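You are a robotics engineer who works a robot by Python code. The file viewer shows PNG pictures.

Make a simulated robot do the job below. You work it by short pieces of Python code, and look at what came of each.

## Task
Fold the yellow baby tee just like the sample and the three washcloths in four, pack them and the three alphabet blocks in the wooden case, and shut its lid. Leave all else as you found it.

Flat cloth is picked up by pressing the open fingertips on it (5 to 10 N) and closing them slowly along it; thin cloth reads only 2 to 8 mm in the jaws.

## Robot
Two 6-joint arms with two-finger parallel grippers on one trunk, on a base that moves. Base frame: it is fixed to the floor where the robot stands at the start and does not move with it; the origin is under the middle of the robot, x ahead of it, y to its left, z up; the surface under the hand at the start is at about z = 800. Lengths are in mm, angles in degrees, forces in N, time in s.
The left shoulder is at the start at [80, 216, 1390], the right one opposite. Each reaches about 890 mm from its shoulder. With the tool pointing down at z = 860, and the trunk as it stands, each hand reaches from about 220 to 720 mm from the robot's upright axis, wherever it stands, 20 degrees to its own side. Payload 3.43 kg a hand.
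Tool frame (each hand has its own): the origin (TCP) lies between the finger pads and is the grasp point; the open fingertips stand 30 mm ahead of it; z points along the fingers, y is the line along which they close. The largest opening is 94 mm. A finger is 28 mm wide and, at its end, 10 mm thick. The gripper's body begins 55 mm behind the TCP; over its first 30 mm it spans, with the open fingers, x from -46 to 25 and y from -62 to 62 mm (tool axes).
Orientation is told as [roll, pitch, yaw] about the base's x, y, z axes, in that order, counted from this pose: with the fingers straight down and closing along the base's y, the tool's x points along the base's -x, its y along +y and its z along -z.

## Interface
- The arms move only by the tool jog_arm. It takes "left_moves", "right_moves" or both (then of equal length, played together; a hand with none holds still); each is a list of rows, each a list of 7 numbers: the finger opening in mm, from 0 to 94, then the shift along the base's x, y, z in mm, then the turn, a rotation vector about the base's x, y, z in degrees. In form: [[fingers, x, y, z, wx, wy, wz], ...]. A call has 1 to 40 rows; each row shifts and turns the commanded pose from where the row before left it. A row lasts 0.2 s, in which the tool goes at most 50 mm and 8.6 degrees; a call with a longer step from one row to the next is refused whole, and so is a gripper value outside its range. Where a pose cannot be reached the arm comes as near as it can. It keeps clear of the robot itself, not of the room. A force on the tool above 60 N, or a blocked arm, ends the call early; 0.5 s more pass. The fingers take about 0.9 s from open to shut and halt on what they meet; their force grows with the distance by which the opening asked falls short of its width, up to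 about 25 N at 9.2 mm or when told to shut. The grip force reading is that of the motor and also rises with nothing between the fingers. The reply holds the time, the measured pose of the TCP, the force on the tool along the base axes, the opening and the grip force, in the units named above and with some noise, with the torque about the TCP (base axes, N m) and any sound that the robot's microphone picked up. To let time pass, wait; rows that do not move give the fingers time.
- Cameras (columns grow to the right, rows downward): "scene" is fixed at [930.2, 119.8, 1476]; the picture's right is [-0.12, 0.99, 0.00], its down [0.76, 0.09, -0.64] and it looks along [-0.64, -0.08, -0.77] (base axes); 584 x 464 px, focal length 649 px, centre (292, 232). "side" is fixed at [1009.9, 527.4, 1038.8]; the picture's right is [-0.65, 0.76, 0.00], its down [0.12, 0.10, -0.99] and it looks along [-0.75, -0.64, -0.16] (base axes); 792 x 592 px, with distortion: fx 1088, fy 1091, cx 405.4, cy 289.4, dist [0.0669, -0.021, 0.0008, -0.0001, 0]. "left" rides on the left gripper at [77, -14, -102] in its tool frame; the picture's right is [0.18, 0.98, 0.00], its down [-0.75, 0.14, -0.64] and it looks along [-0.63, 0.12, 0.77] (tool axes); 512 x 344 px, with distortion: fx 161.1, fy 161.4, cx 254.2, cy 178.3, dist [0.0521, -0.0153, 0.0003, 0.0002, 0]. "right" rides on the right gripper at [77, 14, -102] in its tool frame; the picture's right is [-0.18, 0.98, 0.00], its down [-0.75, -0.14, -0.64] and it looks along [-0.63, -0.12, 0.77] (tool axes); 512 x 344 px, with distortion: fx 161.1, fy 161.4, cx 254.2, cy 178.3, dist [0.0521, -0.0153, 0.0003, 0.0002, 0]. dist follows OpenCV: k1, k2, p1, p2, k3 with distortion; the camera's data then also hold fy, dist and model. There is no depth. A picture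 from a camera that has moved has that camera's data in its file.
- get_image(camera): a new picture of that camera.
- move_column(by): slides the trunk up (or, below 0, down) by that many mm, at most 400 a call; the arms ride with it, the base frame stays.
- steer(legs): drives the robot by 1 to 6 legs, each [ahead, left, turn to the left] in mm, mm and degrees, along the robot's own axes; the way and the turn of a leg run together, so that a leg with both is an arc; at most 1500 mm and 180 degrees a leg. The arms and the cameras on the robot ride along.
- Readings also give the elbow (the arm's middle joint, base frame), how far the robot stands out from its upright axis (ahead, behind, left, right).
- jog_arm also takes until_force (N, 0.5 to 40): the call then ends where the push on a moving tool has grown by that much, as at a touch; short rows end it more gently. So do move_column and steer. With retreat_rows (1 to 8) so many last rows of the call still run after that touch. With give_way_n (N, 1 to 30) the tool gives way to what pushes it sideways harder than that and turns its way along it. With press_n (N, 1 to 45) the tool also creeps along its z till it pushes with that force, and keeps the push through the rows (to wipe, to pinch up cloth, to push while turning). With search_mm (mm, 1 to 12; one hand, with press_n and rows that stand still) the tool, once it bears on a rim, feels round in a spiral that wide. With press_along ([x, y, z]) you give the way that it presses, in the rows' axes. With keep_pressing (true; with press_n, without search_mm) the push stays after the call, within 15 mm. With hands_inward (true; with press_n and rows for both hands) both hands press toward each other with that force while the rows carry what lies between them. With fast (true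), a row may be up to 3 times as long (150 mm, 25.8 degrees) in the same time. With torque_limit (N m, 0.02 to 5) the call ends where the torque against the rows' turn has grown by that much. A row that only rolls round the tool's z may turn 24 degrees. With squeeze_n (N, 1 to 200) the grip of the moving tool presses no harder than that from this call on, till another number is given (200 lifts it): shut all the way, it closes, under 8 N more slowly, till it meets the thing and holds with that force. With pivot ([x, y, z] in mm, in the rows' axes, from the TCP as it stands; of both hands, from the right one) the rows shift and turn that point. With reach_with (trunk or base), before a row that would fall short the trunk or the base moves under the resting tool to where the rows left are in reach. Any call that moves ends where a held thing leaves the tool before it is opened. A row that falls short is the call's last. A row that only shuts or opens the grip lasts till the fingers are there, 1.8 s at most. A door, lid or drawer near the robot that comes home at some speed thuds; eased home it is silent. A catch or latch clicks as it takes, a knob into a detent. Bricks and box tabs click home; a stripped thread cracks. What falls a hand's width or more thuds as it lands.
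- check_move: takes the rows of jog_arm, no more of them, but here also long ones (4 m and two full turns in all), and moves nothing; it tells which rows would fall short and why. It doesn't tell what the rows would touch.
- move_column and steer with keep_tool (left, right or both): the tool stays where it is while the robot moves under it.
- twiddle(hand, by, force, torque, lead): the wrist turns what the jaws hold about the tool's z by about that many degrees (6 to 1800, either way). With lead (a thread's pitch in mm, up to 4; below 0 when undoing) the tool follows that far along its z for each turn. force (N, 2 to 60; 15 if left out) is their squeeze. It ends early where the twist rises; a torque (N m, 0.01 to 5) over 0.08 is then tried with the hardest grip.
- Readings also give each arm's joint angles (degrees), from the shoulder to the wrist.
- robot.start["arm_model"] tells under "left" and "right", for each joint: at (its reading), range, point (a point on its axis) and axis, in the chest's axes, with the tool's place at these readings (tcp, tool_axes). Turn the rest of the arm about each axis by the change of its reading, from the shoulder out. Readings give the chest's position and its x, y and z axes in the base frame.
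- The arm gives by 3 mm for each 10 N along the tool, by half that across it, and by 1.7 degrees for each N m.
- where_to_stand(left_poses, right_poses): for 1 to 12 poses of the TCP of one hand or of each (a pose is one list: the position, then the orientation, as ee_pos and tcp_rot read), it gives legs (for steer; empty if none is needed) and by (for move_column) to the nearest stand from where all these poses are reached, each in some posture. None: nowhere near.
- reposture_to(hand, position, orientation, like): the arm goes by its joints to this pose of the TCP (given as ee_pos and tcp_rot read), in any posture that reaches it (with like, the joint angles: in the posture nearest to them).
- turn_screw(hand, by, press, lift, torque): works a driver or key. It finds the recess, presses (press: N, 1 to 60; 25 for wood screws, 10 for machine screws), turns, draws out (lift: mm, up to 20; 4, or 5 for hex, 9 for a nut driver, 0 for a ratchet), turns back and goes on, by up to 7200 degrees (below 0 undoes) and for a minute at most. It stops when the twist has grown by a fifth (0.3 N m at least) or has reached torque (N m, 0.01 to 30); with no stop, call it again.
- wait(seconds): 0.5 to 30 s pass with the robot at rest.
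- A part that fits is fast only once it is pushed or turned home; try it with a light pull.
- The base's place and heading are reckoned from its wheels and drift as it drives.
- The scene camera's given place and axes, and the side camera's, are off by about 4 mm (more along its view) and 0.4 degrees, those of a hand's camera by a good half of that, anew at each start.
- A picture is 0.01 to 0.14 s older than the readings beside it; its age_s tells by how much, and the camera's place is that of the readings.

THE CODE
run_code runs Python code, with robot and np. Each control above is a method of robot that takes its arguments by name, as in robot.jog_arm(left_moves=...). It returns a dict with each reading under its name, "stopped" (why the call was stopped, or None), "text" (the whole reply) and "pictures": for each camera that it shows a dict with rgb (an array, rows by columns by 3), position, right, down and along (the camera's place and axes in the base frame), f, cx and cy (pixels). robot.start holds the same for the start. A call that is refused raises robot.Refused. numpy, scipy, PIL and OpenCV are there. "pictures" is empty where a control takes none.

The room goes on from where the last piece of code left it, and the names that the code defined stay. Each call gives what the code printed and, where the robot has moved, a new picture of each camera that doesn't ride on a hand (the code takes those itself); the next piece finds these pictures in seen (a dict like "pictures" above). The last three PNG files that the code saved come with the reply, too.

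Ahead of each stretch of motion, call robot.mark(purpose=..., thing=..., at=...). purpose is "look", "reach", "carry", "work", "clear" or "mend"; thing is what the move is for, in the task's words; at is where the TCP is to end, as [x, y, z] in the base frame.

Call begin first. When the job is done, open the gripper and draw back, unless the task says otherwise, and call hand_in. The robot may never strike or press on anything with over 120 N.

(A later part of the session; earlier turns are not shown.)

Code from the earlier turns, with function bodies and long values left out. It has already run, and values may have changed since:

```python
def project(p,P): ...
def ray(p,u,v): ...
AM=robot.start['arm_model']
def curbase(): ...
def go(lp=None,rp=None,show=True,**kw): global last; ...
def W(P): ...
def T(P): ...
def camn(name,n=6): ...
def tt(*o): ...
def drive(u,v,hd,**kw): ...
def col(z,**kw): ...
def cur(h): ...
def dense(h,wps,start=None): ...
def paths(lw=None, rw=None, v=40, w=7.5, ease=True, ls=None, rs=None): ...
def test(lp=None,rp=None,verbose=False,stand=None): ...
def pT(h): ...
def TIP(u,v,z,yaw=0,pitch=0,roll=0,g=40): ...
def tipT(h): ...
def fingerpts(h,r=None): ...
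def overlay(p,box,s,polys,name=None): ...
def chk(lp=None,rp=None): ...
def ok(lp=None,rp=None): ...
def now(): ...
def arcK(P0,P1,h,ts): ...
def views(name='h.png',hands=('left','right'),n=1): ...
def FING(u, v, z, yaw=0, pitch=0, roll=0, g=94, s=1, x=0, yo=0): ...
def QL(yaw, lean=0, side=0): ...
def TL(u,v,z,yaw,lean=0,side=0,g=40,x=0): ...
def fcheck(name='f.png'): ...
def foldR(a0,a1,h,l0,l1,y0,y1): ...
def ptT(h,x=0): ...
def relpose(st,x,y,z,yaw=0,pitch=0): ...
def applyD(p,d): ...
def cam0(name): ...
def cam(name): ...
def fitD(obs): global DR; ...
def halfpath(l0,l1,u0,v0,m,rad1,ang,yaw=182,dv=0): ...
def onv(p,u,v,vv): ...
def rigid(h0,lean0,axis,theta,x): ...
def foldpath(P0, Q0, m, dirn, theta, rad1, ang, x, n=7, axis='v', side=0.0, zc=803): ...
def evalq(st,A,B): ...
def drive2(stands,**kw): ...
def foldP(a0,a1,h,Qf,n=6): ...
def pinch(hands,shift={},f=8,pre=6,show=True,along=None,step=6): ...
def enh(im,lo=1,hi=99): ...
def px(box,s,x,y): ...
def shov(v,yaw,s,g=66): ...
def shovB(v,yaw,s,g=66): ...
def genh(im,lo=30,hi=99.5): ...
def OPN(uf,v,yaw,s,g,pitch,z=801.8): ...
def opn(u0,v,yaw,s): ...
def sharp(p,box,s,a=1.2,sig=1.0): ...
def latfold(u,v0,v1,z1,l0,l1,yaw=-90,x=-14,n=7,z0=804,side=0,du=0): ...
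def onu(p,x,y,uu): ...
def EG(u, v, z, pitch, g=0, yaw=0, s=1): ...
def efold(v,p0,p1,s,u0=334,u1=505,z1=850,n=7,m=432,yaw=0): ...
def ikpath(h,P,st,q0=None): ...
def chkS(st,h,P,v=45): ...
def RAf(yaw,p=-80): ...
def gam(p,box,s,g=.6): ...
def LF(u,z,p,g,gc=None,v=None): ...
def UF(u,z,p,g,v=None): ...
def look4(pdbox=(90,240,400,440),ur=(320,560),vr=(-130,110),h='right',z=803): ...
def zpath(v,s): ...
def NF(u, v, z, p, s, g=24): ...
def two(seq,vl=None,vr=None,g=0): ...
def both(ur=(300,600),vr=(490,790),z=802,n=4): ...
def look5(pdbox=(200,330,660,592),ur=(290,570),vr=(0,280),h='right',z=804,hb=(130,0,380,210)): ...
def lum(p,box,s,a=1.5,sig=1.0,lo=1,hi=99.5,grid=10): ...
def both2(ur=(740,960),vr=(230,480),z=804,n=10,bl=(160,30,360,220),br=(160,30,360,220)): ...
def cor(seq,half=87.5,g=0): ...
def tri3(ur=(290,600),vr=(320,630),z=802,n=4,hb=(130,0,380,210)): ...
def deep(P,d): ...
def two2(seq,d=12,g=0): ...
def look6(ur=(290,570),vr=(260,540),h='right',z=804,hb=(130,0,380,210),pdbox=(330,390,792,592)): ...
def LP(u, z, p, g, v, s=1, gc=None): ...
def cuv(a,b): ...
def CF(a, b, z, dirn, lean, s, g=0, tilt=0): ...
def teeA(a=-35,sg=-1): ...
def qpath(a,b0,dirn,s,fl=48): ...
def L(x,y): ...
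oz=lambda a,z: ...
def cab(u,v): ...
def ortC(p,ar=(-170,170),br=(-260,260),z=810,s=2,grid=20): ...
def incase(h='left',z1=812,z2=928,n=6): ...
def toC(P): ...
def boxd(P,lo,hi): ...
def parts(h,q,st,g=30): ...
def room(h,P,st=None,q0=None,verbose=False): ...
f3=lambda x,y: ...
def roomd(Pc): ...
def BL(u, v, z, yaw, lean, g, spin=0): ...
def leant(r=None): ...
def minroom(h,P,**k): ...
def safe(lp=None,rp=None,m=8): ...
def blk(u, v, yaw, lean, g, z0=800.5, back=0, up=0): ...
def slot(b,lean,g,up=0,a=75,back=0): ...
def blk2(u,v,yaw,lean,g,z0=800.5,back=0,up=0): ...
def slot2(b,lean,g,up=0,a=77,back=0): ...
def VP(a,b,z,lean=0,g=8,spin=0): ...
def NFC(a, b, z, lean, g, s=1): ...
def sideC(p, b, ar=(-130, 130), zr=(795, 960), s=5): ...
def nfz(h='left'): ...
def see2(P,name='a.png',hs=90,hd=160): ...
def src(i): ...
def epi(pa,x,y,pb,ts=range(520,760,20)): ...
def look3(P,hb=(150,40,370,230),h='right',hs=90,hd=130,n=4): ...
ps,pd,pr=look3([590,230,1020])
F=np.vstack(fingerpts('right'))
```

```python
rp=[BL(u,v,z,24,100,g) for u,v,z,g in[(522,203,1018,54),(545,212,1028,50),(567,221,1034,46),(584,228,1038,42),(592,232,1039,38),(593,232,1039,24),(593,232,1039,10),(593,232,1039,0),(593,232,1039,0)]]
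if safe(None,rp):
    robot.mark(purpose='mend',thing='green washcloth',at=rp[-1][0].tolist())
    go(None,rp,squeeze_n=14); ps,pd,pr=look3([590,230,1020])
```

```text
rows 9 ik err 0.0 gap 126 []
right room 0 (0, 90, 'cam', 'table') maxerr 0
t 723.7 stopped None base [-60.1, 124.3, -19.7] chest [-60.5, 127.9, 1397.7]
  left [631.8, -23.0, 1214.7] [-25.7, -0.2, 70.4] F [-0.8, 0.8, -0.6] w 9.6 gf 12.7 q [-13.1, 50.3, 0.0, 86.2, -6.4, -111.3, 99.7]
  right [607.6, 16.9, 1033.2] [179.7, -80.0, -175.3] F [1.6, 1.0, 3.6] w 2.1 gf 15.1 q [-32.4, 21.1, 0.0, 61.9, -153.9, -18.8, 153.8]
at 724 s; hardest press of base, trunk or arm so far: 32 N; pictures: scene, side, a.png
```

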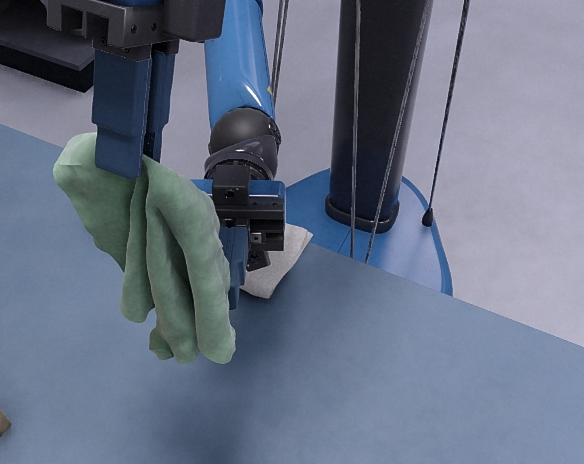

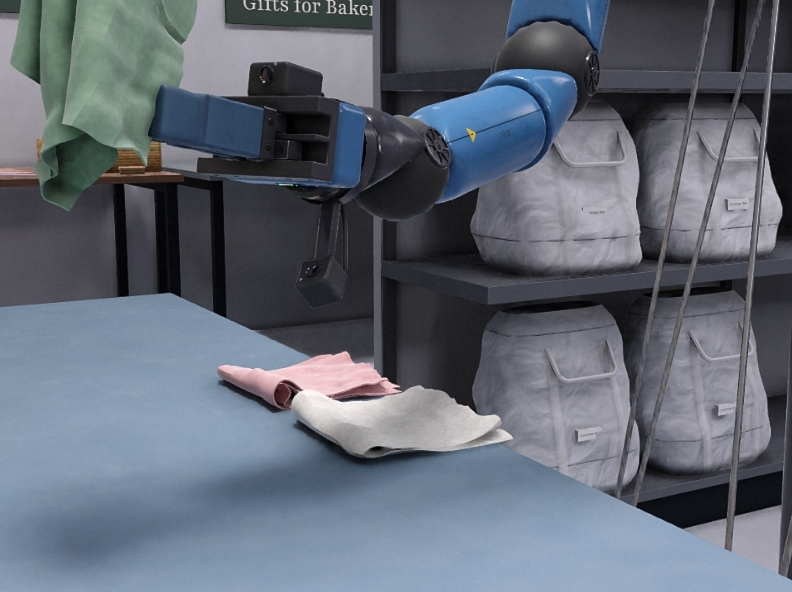

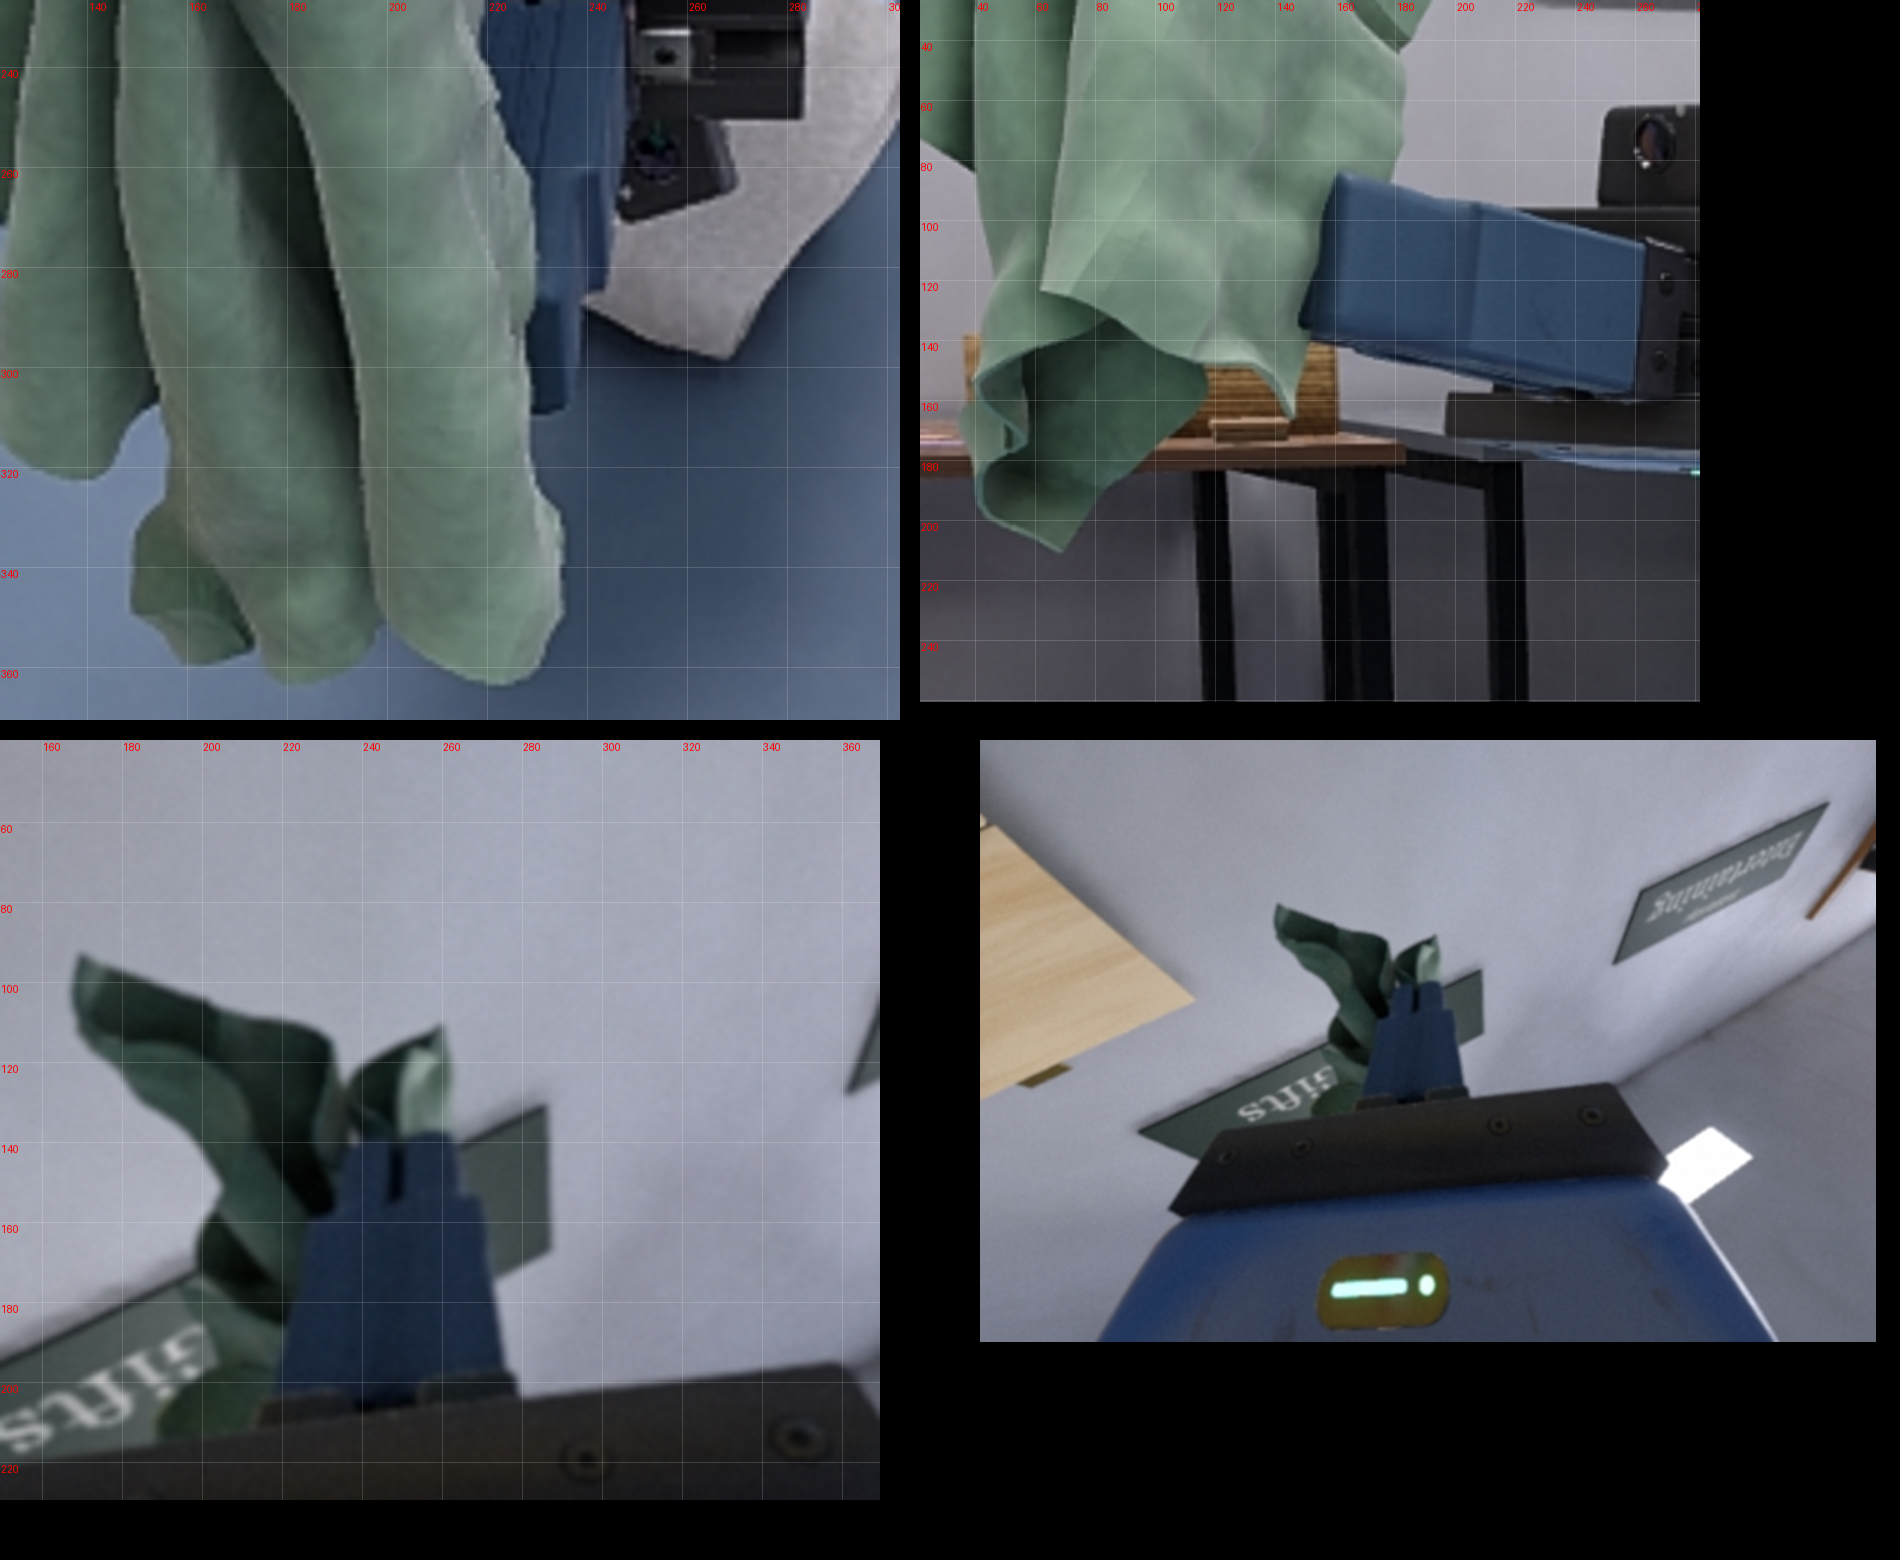

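```python
rp=[BL(u,v,z,24,100,g) for u,v,z,g in[(593,232,1039,18),(599,236,1040,18),(605,240,1041,18),(607,241,1041,16),(607,241,1041,0),(607,241,1041,0)]]
if safe(None,rp):
    go(None,rp); ps,pd,pr=look3([590,230,1020])
```

```text
rows 6 ik err 0.0 gap 125 []
right room 0 (0, 111, 'cam', 'table') maxerr 0
t 726.7 stopped None base [-60.1, 124.3, -19.7] chest [-60.4, 127.9, 1397.7]
  left [631.8, -23.0, 1214.7] [-25.7, -0.2, 70.4] F [-0.4, 0.8, -0.3] w 9.6 gf 12.2 q [-13.1, 50.3, 0.0, 86.2, -6.3, -111.3, 99.7]
  right [624.0, 21.4, 1035.2] [179.5, -80.0, -175.1] F [1.1, 0.2, 3.6] w 2.1 gf 15.1 q [-32.5, 24.6, 0.0, 56.9, -155.6, -20.3, 155.6]
at 727 s; hardest press of base, trunk or arm so far: 32 N; pictures: scene, side, a.png
```

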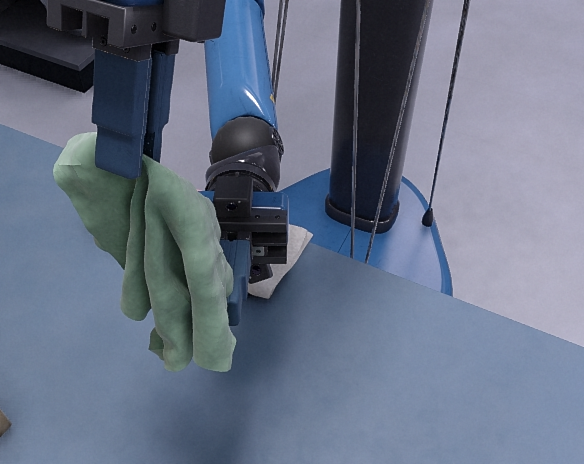

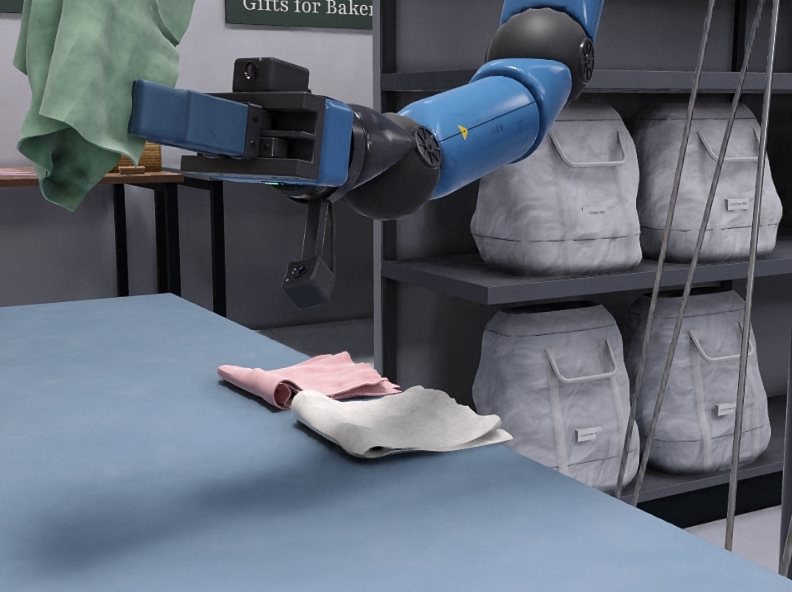

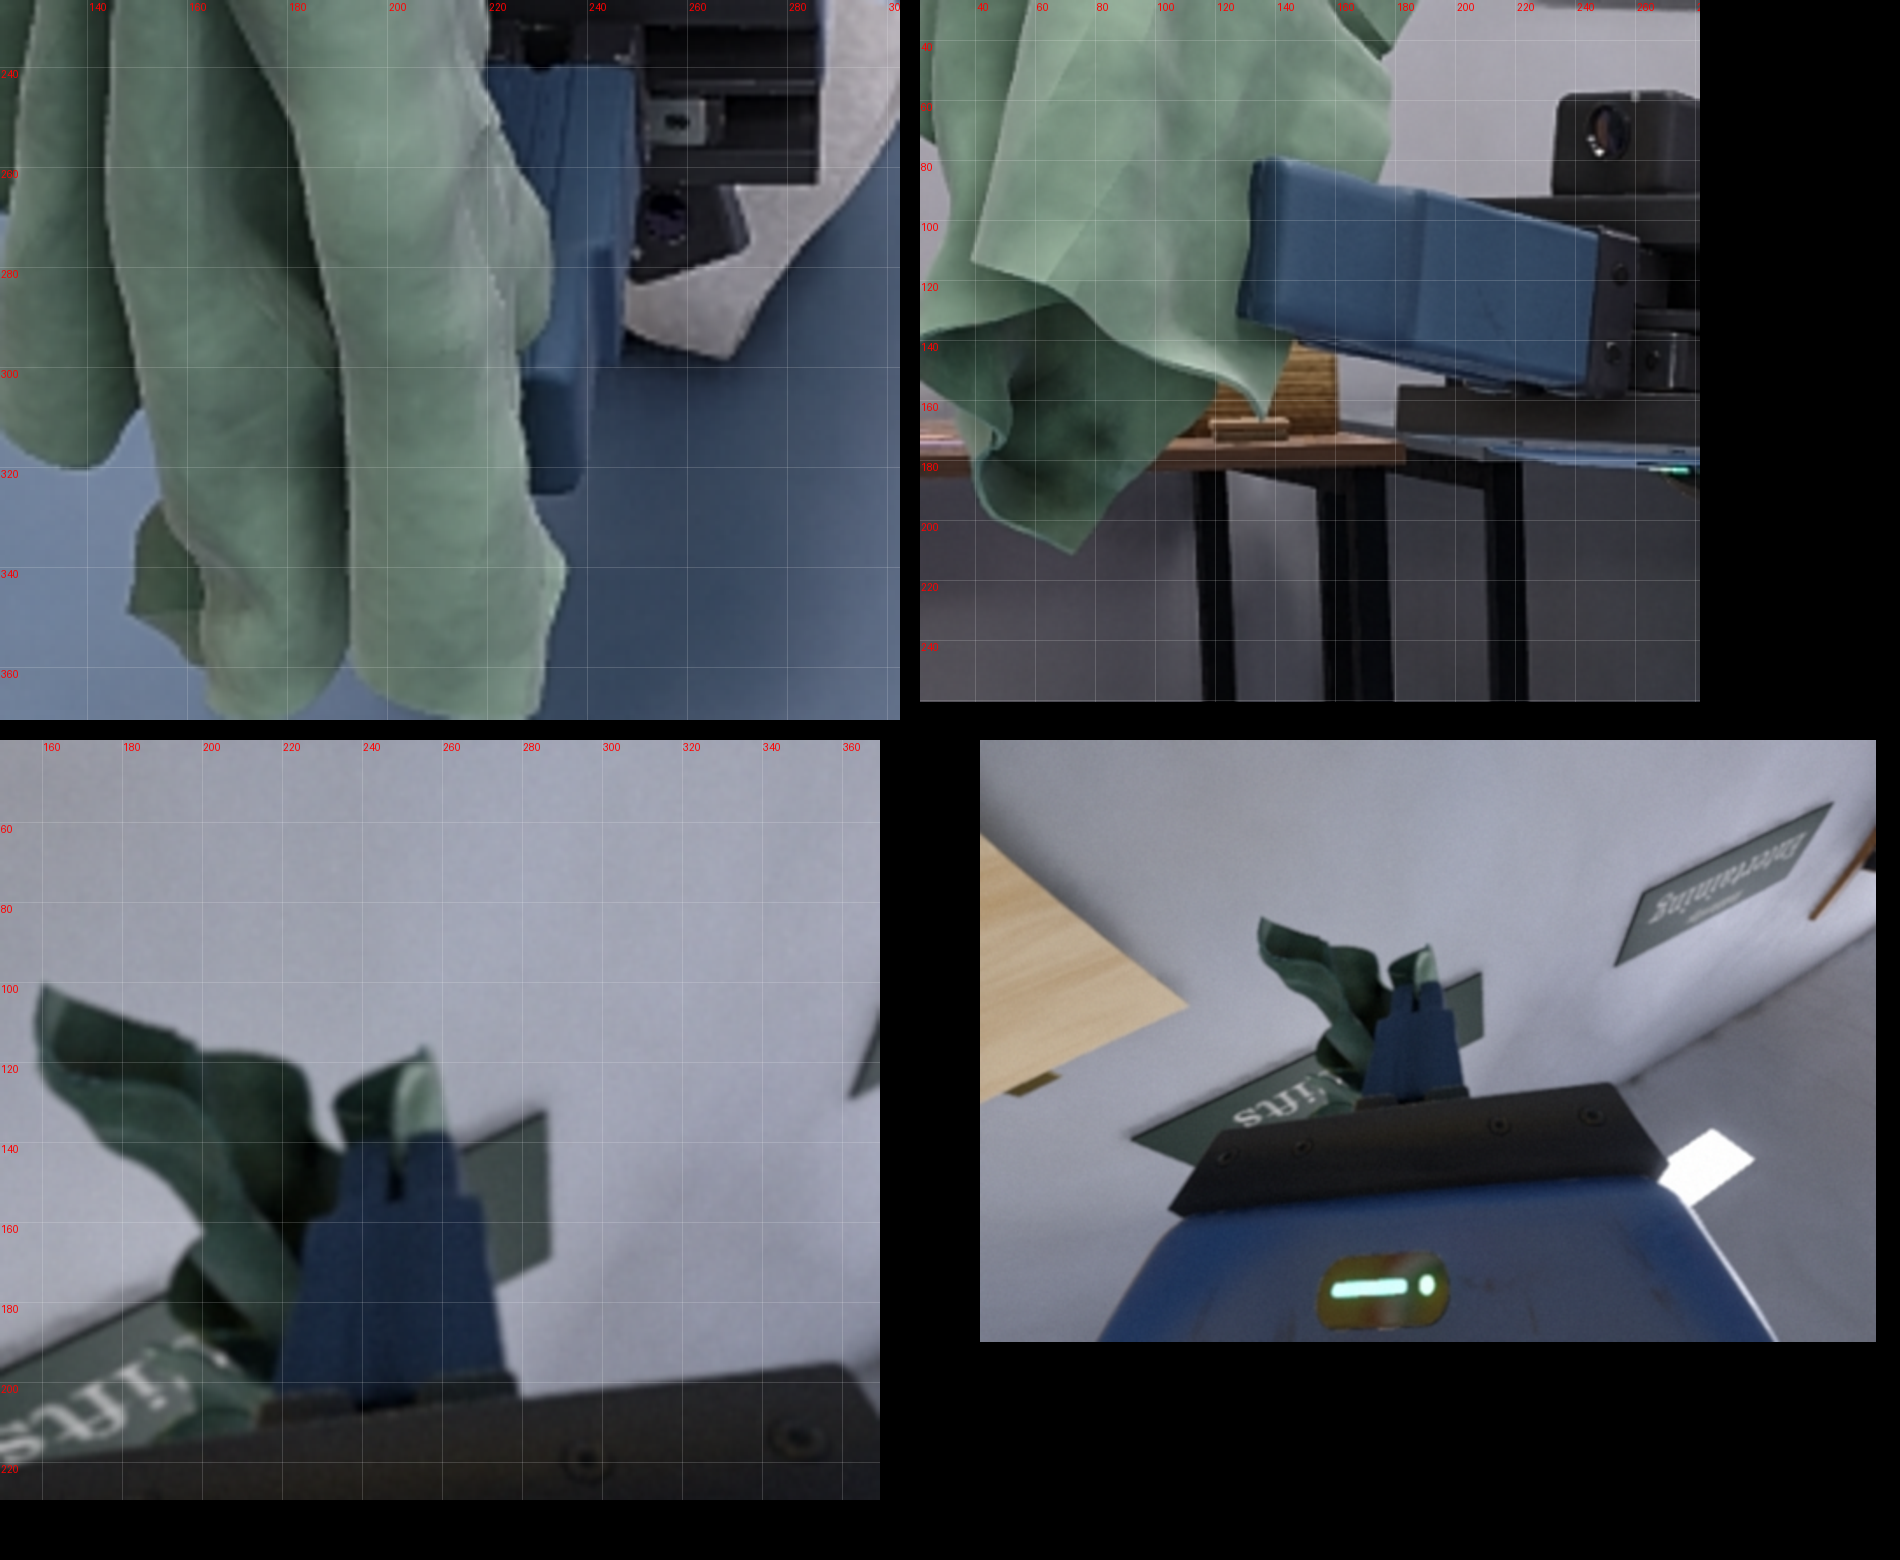

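```python
rw=[BL(590,195,1062,14,80,0,25),BL(565,145,1105,4,63,0,60),BL(545,108,1152,0,53,0,90)]
lw=[BL(640,245,1172,0,26,0,85),BL(635,280,1138,0,27,0,72),BL(605,272,1108,0,28,0,55)]
lp,rp=paths(lw,rw,v=24,w=7)
print(ikpath('right',rp,curbase())[1])
if safe(lp,rp):
    robot.mark(purpose='mend',thing='green washcloth',at=rp[-1][0].tolist())
    go(lp,rp); print(leant())
    ps,pd,pr=look3([580,200,1060],hs=150,hd=200)
```

```text
[[-32, 23, 62, -145, -15, 142], [-33, 21, 69, -108, -11, 101], [-33, 19, 75, -68, -13, 55], [-33, 18, 80, -49, -20, 31], [-33, 18, 84, -42, -27, 19], [-33, 18, 88, -36, -34, 7], [-33, 18, 92, -32, -40, -3], [-33, 18, 95, -29, -47, -12], [-33, 19, 98, -28, -53, -20], [-33, 20, 100, -28, -59, -27], [-33, 21, 102, -28, -66, -33], [-33, 21, 104, -26, -70, -42], [-32, 23, 106, -25, -75, -50], [-32, 24, 108, -24, -80, -58], [-31, 25, 109, -24, -85, -66], [-31, 26, 110, -24, -88, -69]]
rows 16 ik err 0.0 gap 30 []
left room 0 (0, 320, 'fing', 'front') maxerr 0
right room 0 (0, 119, 'cam', 'table') maxerr 0
t 730.8 stopped None base [-60.1, 124.3, -19.7] chest [-60.4, 128.1, 1397.7]
  left [646.1, 55.3, 1136.1] [-23.9, -15.0, 38.3] F [-6.4, -7.9, 4.5] w 9.6 gf 12.1 q [-4.7, 38.0, 0.0, 93.4, -1.5, -103.4, 58.9]
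  right [529.6, -70.4, 1168.5] [-52.9, -0.1, 70.8] F [7.9, 9.1, -1.2] w 2.1 gf 14.8 q [-30.9, 26.4, 0.0, 109.6, -23.7, -87.5, -69.3]
[]
at 733 s; hardest press of base, trunk or arm so far: 32 N; pictures: scene, side, a.png
```

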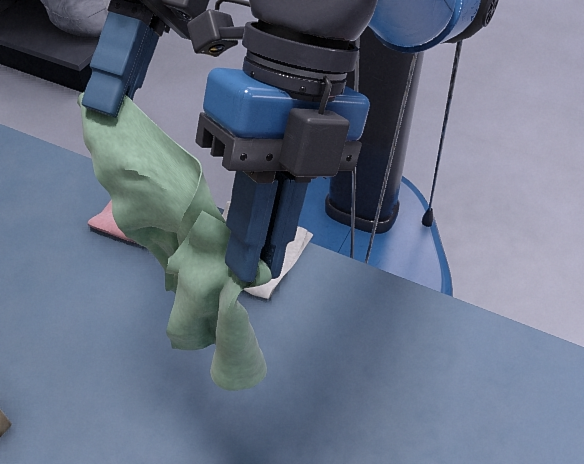

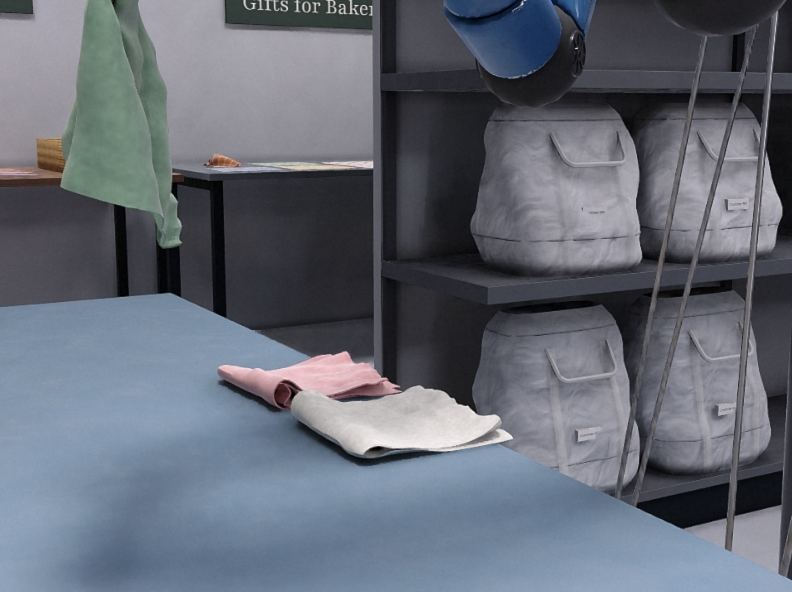

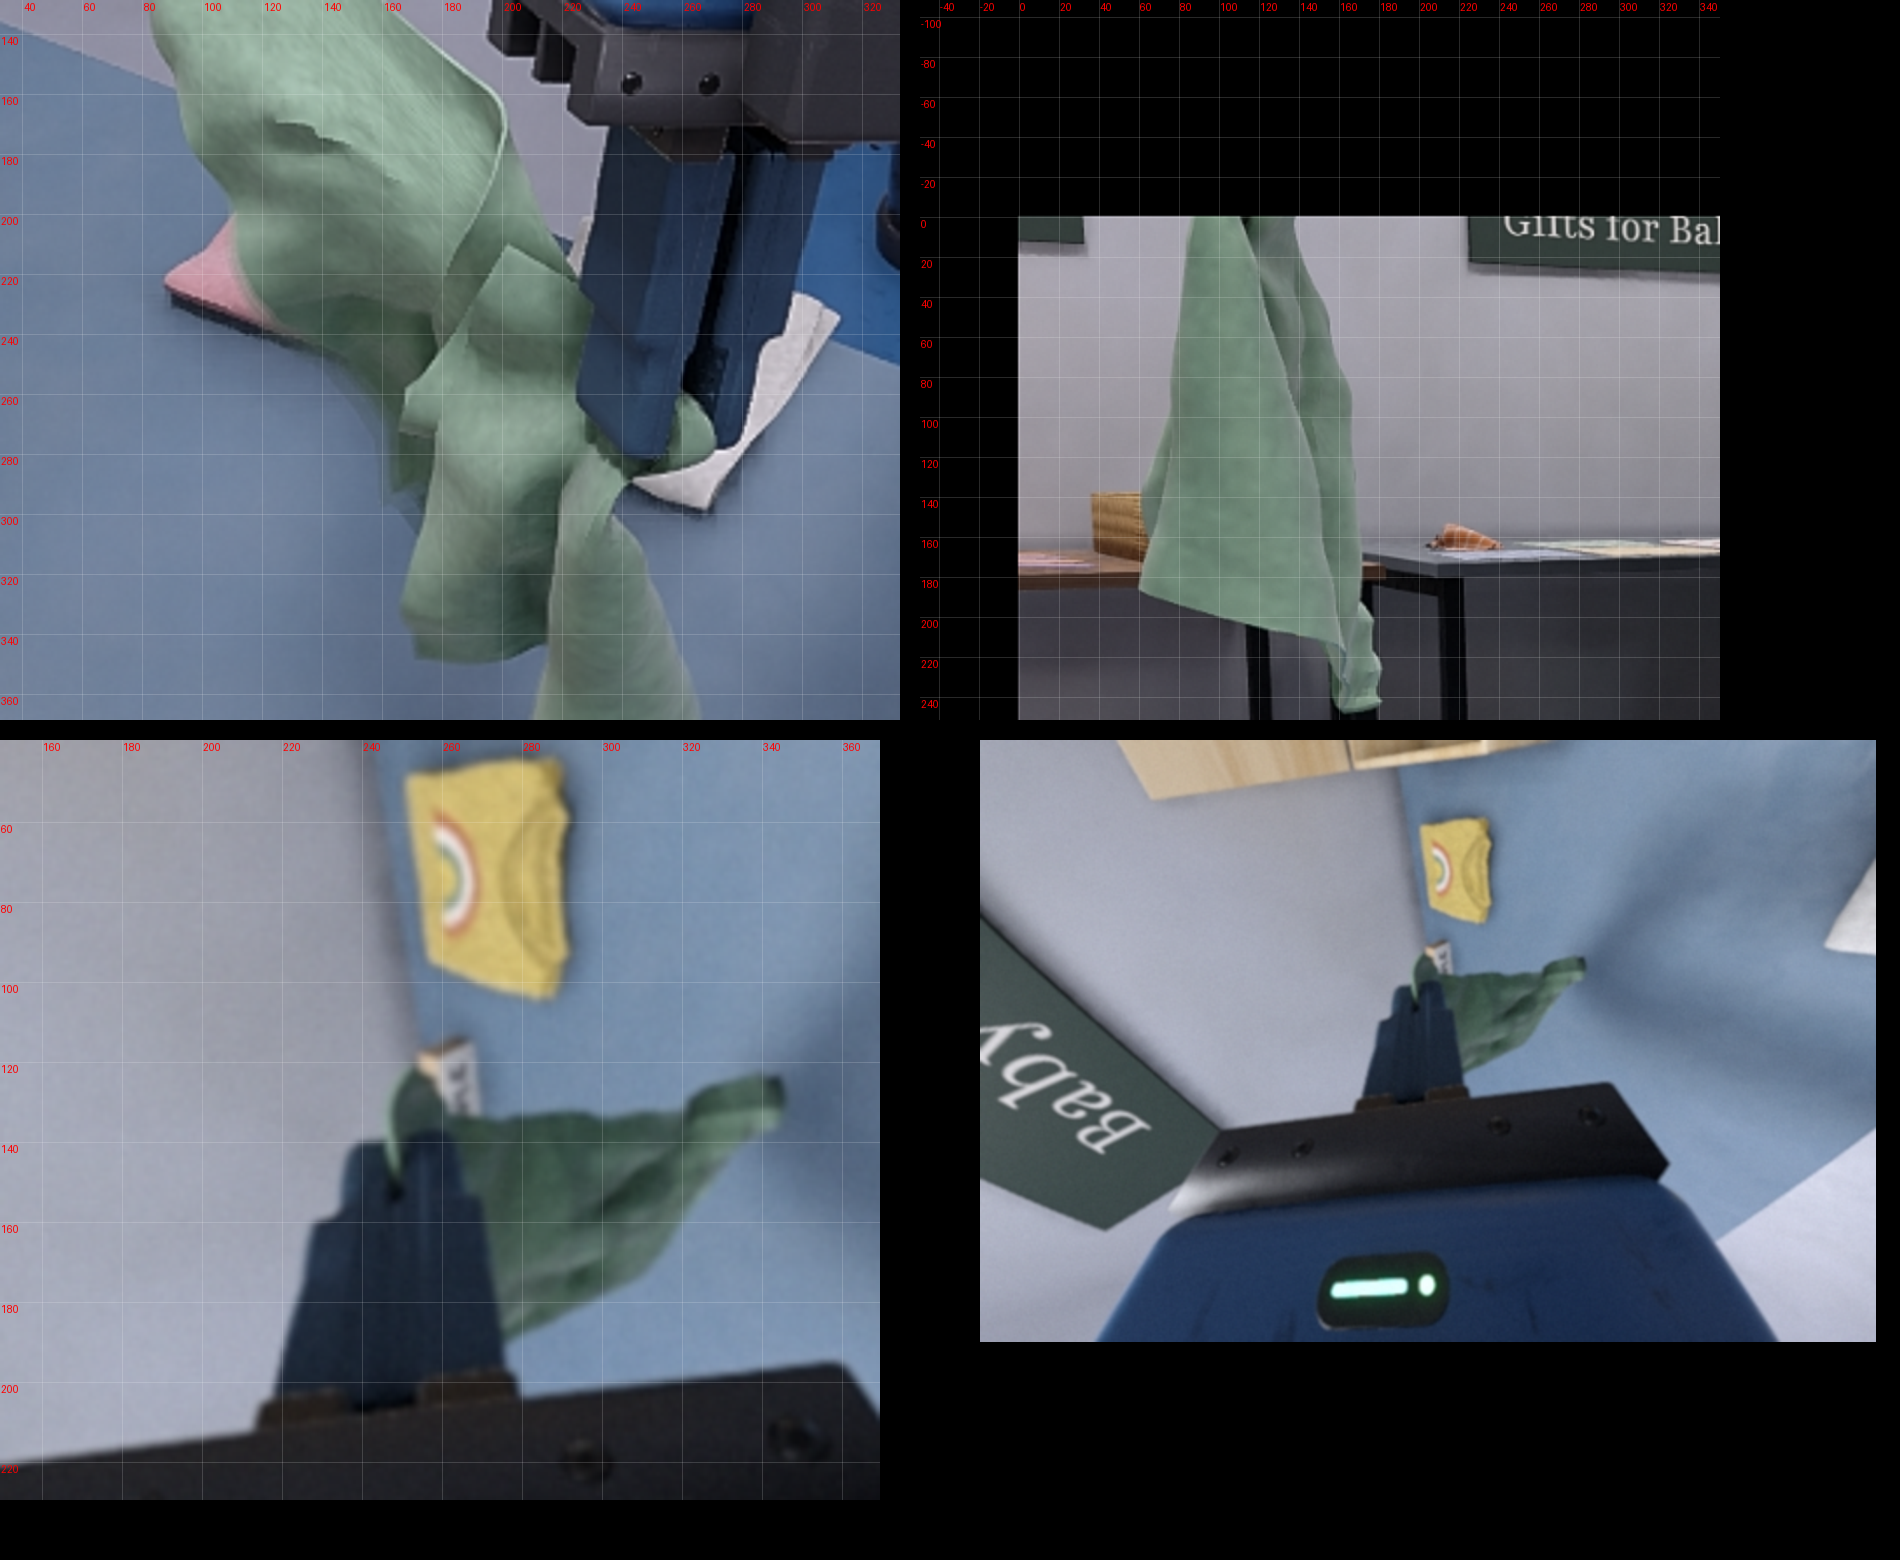

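```python
p0,Q0,_=cur('left')
go([(p0,Q0,30)],None)
lw=[BL(590,300,1112,-10,36,40,45),BL(545,320,1080,-32,54,48,22),BL(505,285,1030,-50,72,52,0)]
rw=[BL(545,108,1165,0,53,0,90),BL(540,108,1185,0,55,0,90),BL(535,108,1205,0,56,0,90)]
lp,rp=paths(lw,rw,v=30,w=8)
if safe(lp,rp):
    robot.mark(purpose='mend',thing='green washcloth',at=lp[-1][0].tolist())
    go(lp,rp); print(leant())
```

```text
t 734.2 stopped None base [-60.1, 124.3, -19.7] chest [-60.4, 128.0, 1397.7]
  left [646.0, 55.4, 1135.9] [-24.0, -15.2, 38.3] F [0.3, -0.5, -0.3] w 29.4 gf 0.0 q [-4.8, 37.9, 0.0, 93.6, -1.7, -103.3, 58.8]
  right [527.5, -73.4, 1170.0] [-52.9, -0.1, 70.3] F [0.2, 2.0, 2.5] w 2.1 gf 15.3 q [-30.7, 26.3, 0.0, 110.1, -24.0, -87.9, -69.3]
rows 15 ik err 0.0 gap 42 []
left room 14 (0, 171, 'cam', 'table') maxerr 0
right room 0 (0, 285, 'fing', 'lwall') maxerr 0
t 738.5 stopped None base [-60.1, 124.3, -19.7] chest [-60.5, 128.0, 1397.7]
  left [561.1, 126.7, 1039.2] [0.0, -72.2, -69.3] F [1.5, -0.8, -0.3] w 50.4 gf 0.1 q [20.5, 8.5, 0.0, 98.5, 66.6, -77.2, -67.2]
  right [517.5, -69.3, 1221.1] [-56.0, -0.2, 70.3] F [0.1, 1.6, 1.1] w 2.1 gf 15.3 q [-32.0, 29.3, 0.0, 115.0, -25.9, -92.4, -71.9]
[]
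at 739 s; hardest press of base, trunk or arm so far: 32 N; pictures: scene, side
```

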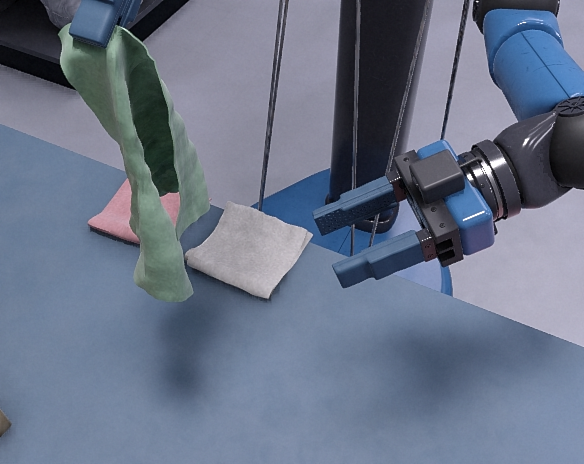

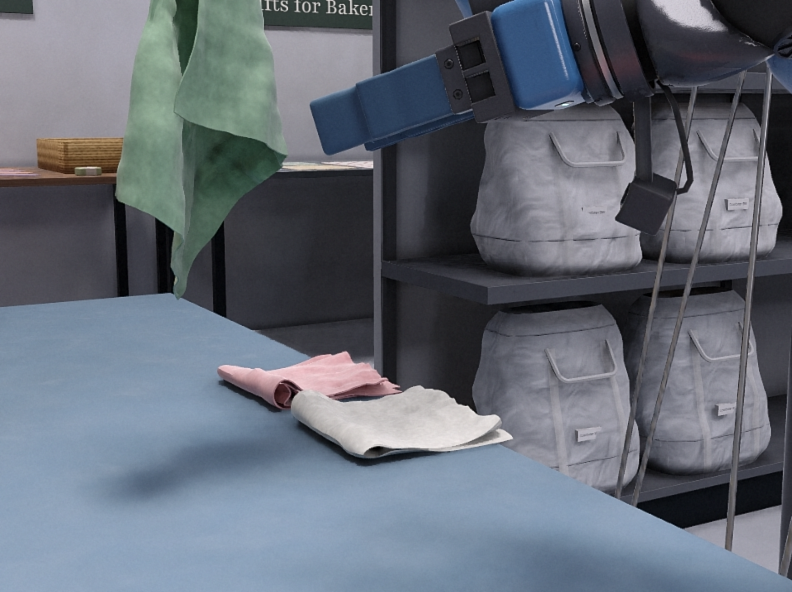

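```python
ps,pd,pr=look3([545,130,1010],hb=(130,10,350,200),h='left',hs=150,hd=200)
```

```text
at 742 s; hardest press of base, trunk or arm so far: 32 N; pictures: a.png
```

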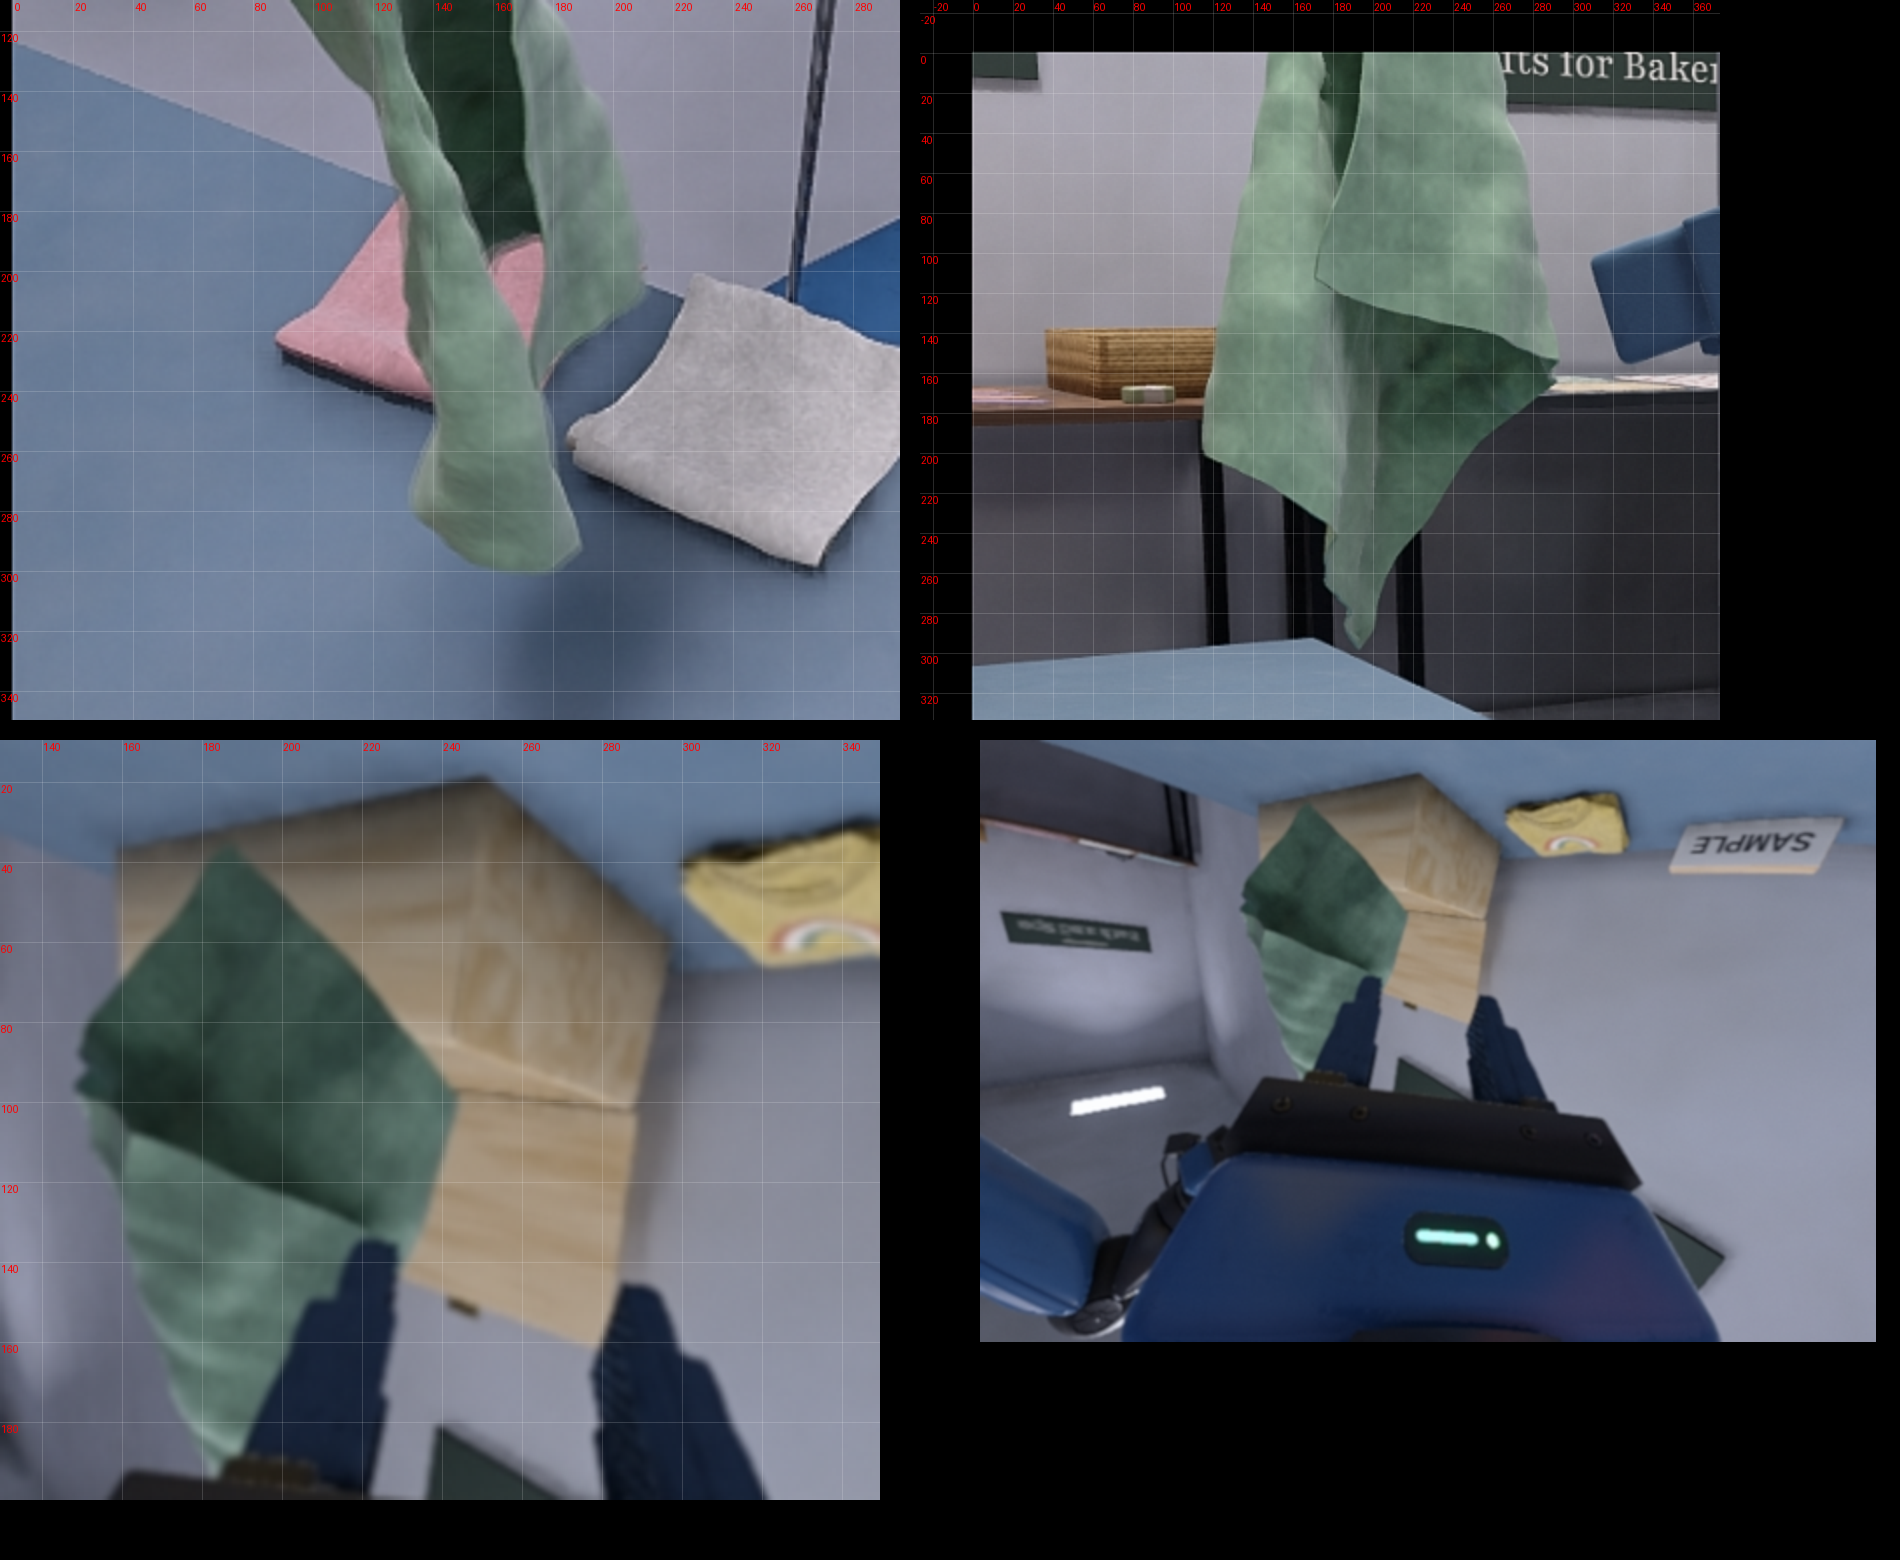

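```python
ps=camn('scene',6); pd=camn('side',6); pl=camn('left',6)
for nm,q in[('Z',(171,113)),('e1',(176,85)),('e2',(190,50)),('e3',(195,10)),('bot',(260,140)),('flute',(292,155)),('Y',(115,200)),('low',(193,298))]:
    o,d=ray(pd,*q); d/=np.linalg.norm(d); print(nm)
    for t in range(660,801,20):
        X=o+d*t; print('   ',np.round(T(X)),np.round(project(ps,[X])[0]+[11,7]),np.round(project(pl,[X])[0]))
```

```text
Z
    [ 571.  207. 1037.] [210. 268.] [249. 141.]
    [ 565.  188. 1037.] [195. 256.] [238. 138.]
    [ 559.  169. 1037.] [180. 243.] [228. 135.]
    [ 553.  150. 1037.] [166. 231.] [219. 133.]
    [ 547.  131. 1037.] [152. 219.] [209. 130.]
    [ 540.  112. 1037.] [139. 208.] [201. 128.]
    [ 534.   93. 1037.] [126. 197.] [192. 125.]
    [ 528.   74. 1037.] [114. 186.] [185. 123.]
e1
    [ 568.  208. 1053.] [211. 255.] [247. 152.]
    [ 562.  189. 1054.] [196. 241.] [236. 149.]
    [ 556.  170. 1054.] [181. 228.] [226. 146.]
    [ 549.  151. 1055.] [167. 216.] [216. 143.]
    [ 543.  132. 1055.] [153. 204.] [207. 141.]
    [ 537.  113. 1055.] [139. 192.] [199. 138.]
    [ 530.   94. 1056.] [126. 180.] [190. 136.]
    [ 524.   75. 1056.] [113. 169.] [183. 134.]
e2
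    [ 560.  211. 1073.] [217. 234.] [242. 165.]
    [ 554.  193. 1074.] [202. 220.] [231. 162.]
    [ 547.  174. 1075.] [187. 207.] [221. 159.]
    [ 541.  155. 1076.] [172. 193.] [212. 156.]
    [ 534.  136. 1077.] [158. 181.] [203. 154.]
    [ 527.  117. 1078.] [144. 168.] [194. 151.]
    [ 521.   98. 1079.] [130. 156.] [186. 149.]
    [ 514.   79. 1080.] [117. 145.] [178. 147.]
e3
    [ 557.  214. 1095.] [220. 214.] [240. 179.]
    [ 551.  195. 1097.] [203. 200.] [229. 176.]
    [ 544.  177. 1099.] [188. 186.] [219. 173.]
    [ 537.  158. 1100.] [173. 172.] [210. 171.]
    [ 531.  139. 1102.] [158. 158.] [201. 168.]
    [ 524.  120. 1104.] [144. 145.] [193. 166.]
    [ 517.  101. 1106.] [130. 133.] [184. 163.]
    [ 511.   83. 1107.] [116. 120.] [177. 161.]
bot
    [ 524.  225. 1022.] [256. 248.] [232. 131.]
    [ 516.  206. 1021.] [243. 236.] [219. 127.]
    [ 508.  188. 1021.] [230. 224.] [206. 123.]
    [ 501.  169. 1020.] [217. 212.] [194. 120.]
    [ 493.  151. 1020.] [205. 201.] [182. 117.]
    [ 486.  132. 1019.] [193. 190.] [171. 113.]
    [ 478.  114. 1019.] [181. 180.] [161. 110.]
    [ 470.   95. 1018.] [170. 169.] [151. 108.]
flute
    [ 507.  232. 1013.] [273. 244.] [225. 123.]
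    [ 499.  214. 1012.] [260. 232.] [210. 119.]
    [ 490.  196. 1011.] [247. 220.] [196. 115.]
    [ 482.  177. 1010.] [235. 209.] [182. 111.]
    [ 474.  159. 1010.] [223. 198.] [169. 107.]
    [ 466.  141. 1009.] [212. 188.] [157. 103.]
    [ 458.  123. 1008.] [201. 177.] [145. 100.]
    [ 450.  105. 1007.] [190. 167.] [133.  97.]
Y
    [604. 199. 988.] [189. 326.] [266. 109.]
    [599. 180. 986.] [174. 314.] [256. 106.]
    [594. 161. 984.] [160. 303.] [246. 103.]
    [588. 141. 983.] [146. 292.] [237. 101.]
    [583. 122. 981.] [133. 282.] [228.  98.]
    [578. 103. 980.] [120. 271.] [220.  96.]
    [573.  84. 978.] [107. 261.] [212.  93.]
    [568.  64. 977.] [ 95. 252.] [204.  91.]
low
    [566. 218. 929.] [235. 336.] [267.  53.]
    [560. 200. 926.] [222. 325.] [253.  49.]
    [553. 181. 923.] [209. 315.] [240.  45.]
    [547. 162. 920.] [197. 306.] [228.  42.]
    [540. 144. 916.] [186. 296.] [216.  38.]
    [534. 125. 913.] [175. 287.] [205.  35.]
    [528. 106. 910.] [164. 278.] [195.  32.]
    [521.  88. 906.] [154. 270.] [185.  29.]
at 742 s; hardest press of base, trunk or arm so far: 32 N; pictures: none, as the robot has not moved
```

```python
rw=[BL(537,120,1205,30,56,0,90),BL(540,130,1205,60,56,0,90),BL(540,140,1205,88,56,0,90)]
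lw=[BL(495,290,1040,-60,74,44,0),BL(485,285,1052,-70,76,40,0),BL(475,262,1068,-80,78,36,0)]
lp,rp=paths(lw,rw,v=30,w=6.5)
test(lp[-1:],rp[-1:],verbose=True)
if safe(lp,rp):
    robot.mark(purpose='mend',thing='green washcloth',at=lp[-1][0].tolist())
    go(lp,rp); print(leant())
```

```text
0 [  21.   22.    0.   82.   81. -103.  -78.] 0 [  -7.   45.    0.   82.   58. -104. -144.] 0 169
rows 1 ik err 0.0 gap 169 []
rows 15 ik err 0.0 gap 169 []
left room 0 (0, 171, 'cam', 'table') maxerr 0
right room 14 (0, 305, 'body', 'lwall') maxerr 0
t 745.9 stopped None base [-60.1, 124.3, -19.7] chest [-60.2, 128.0, 1397.7]
  left [540.8, 117.0, 1074.3] [-1.1, -77.8, -98.2] F [1.1, -1.1, 1.3] w 37.5 gf 0.1 q [21.1, 21.8, 0.0, 82.6, 80.6, -103.1, -77.6]
  right [547.2, -72.1, 1220.9] [-56.1, -0.4, 158.3] F [0.9, -2.0, -0.1] w 2.1 gf 15.1 q [-6.5, 45.5, 0.0, 82.4, 58.0, -104.4, -143.4]
[]
at 746 s; hardest press of base, trunk or arm so far: 32 N; pictures: scene, side
```

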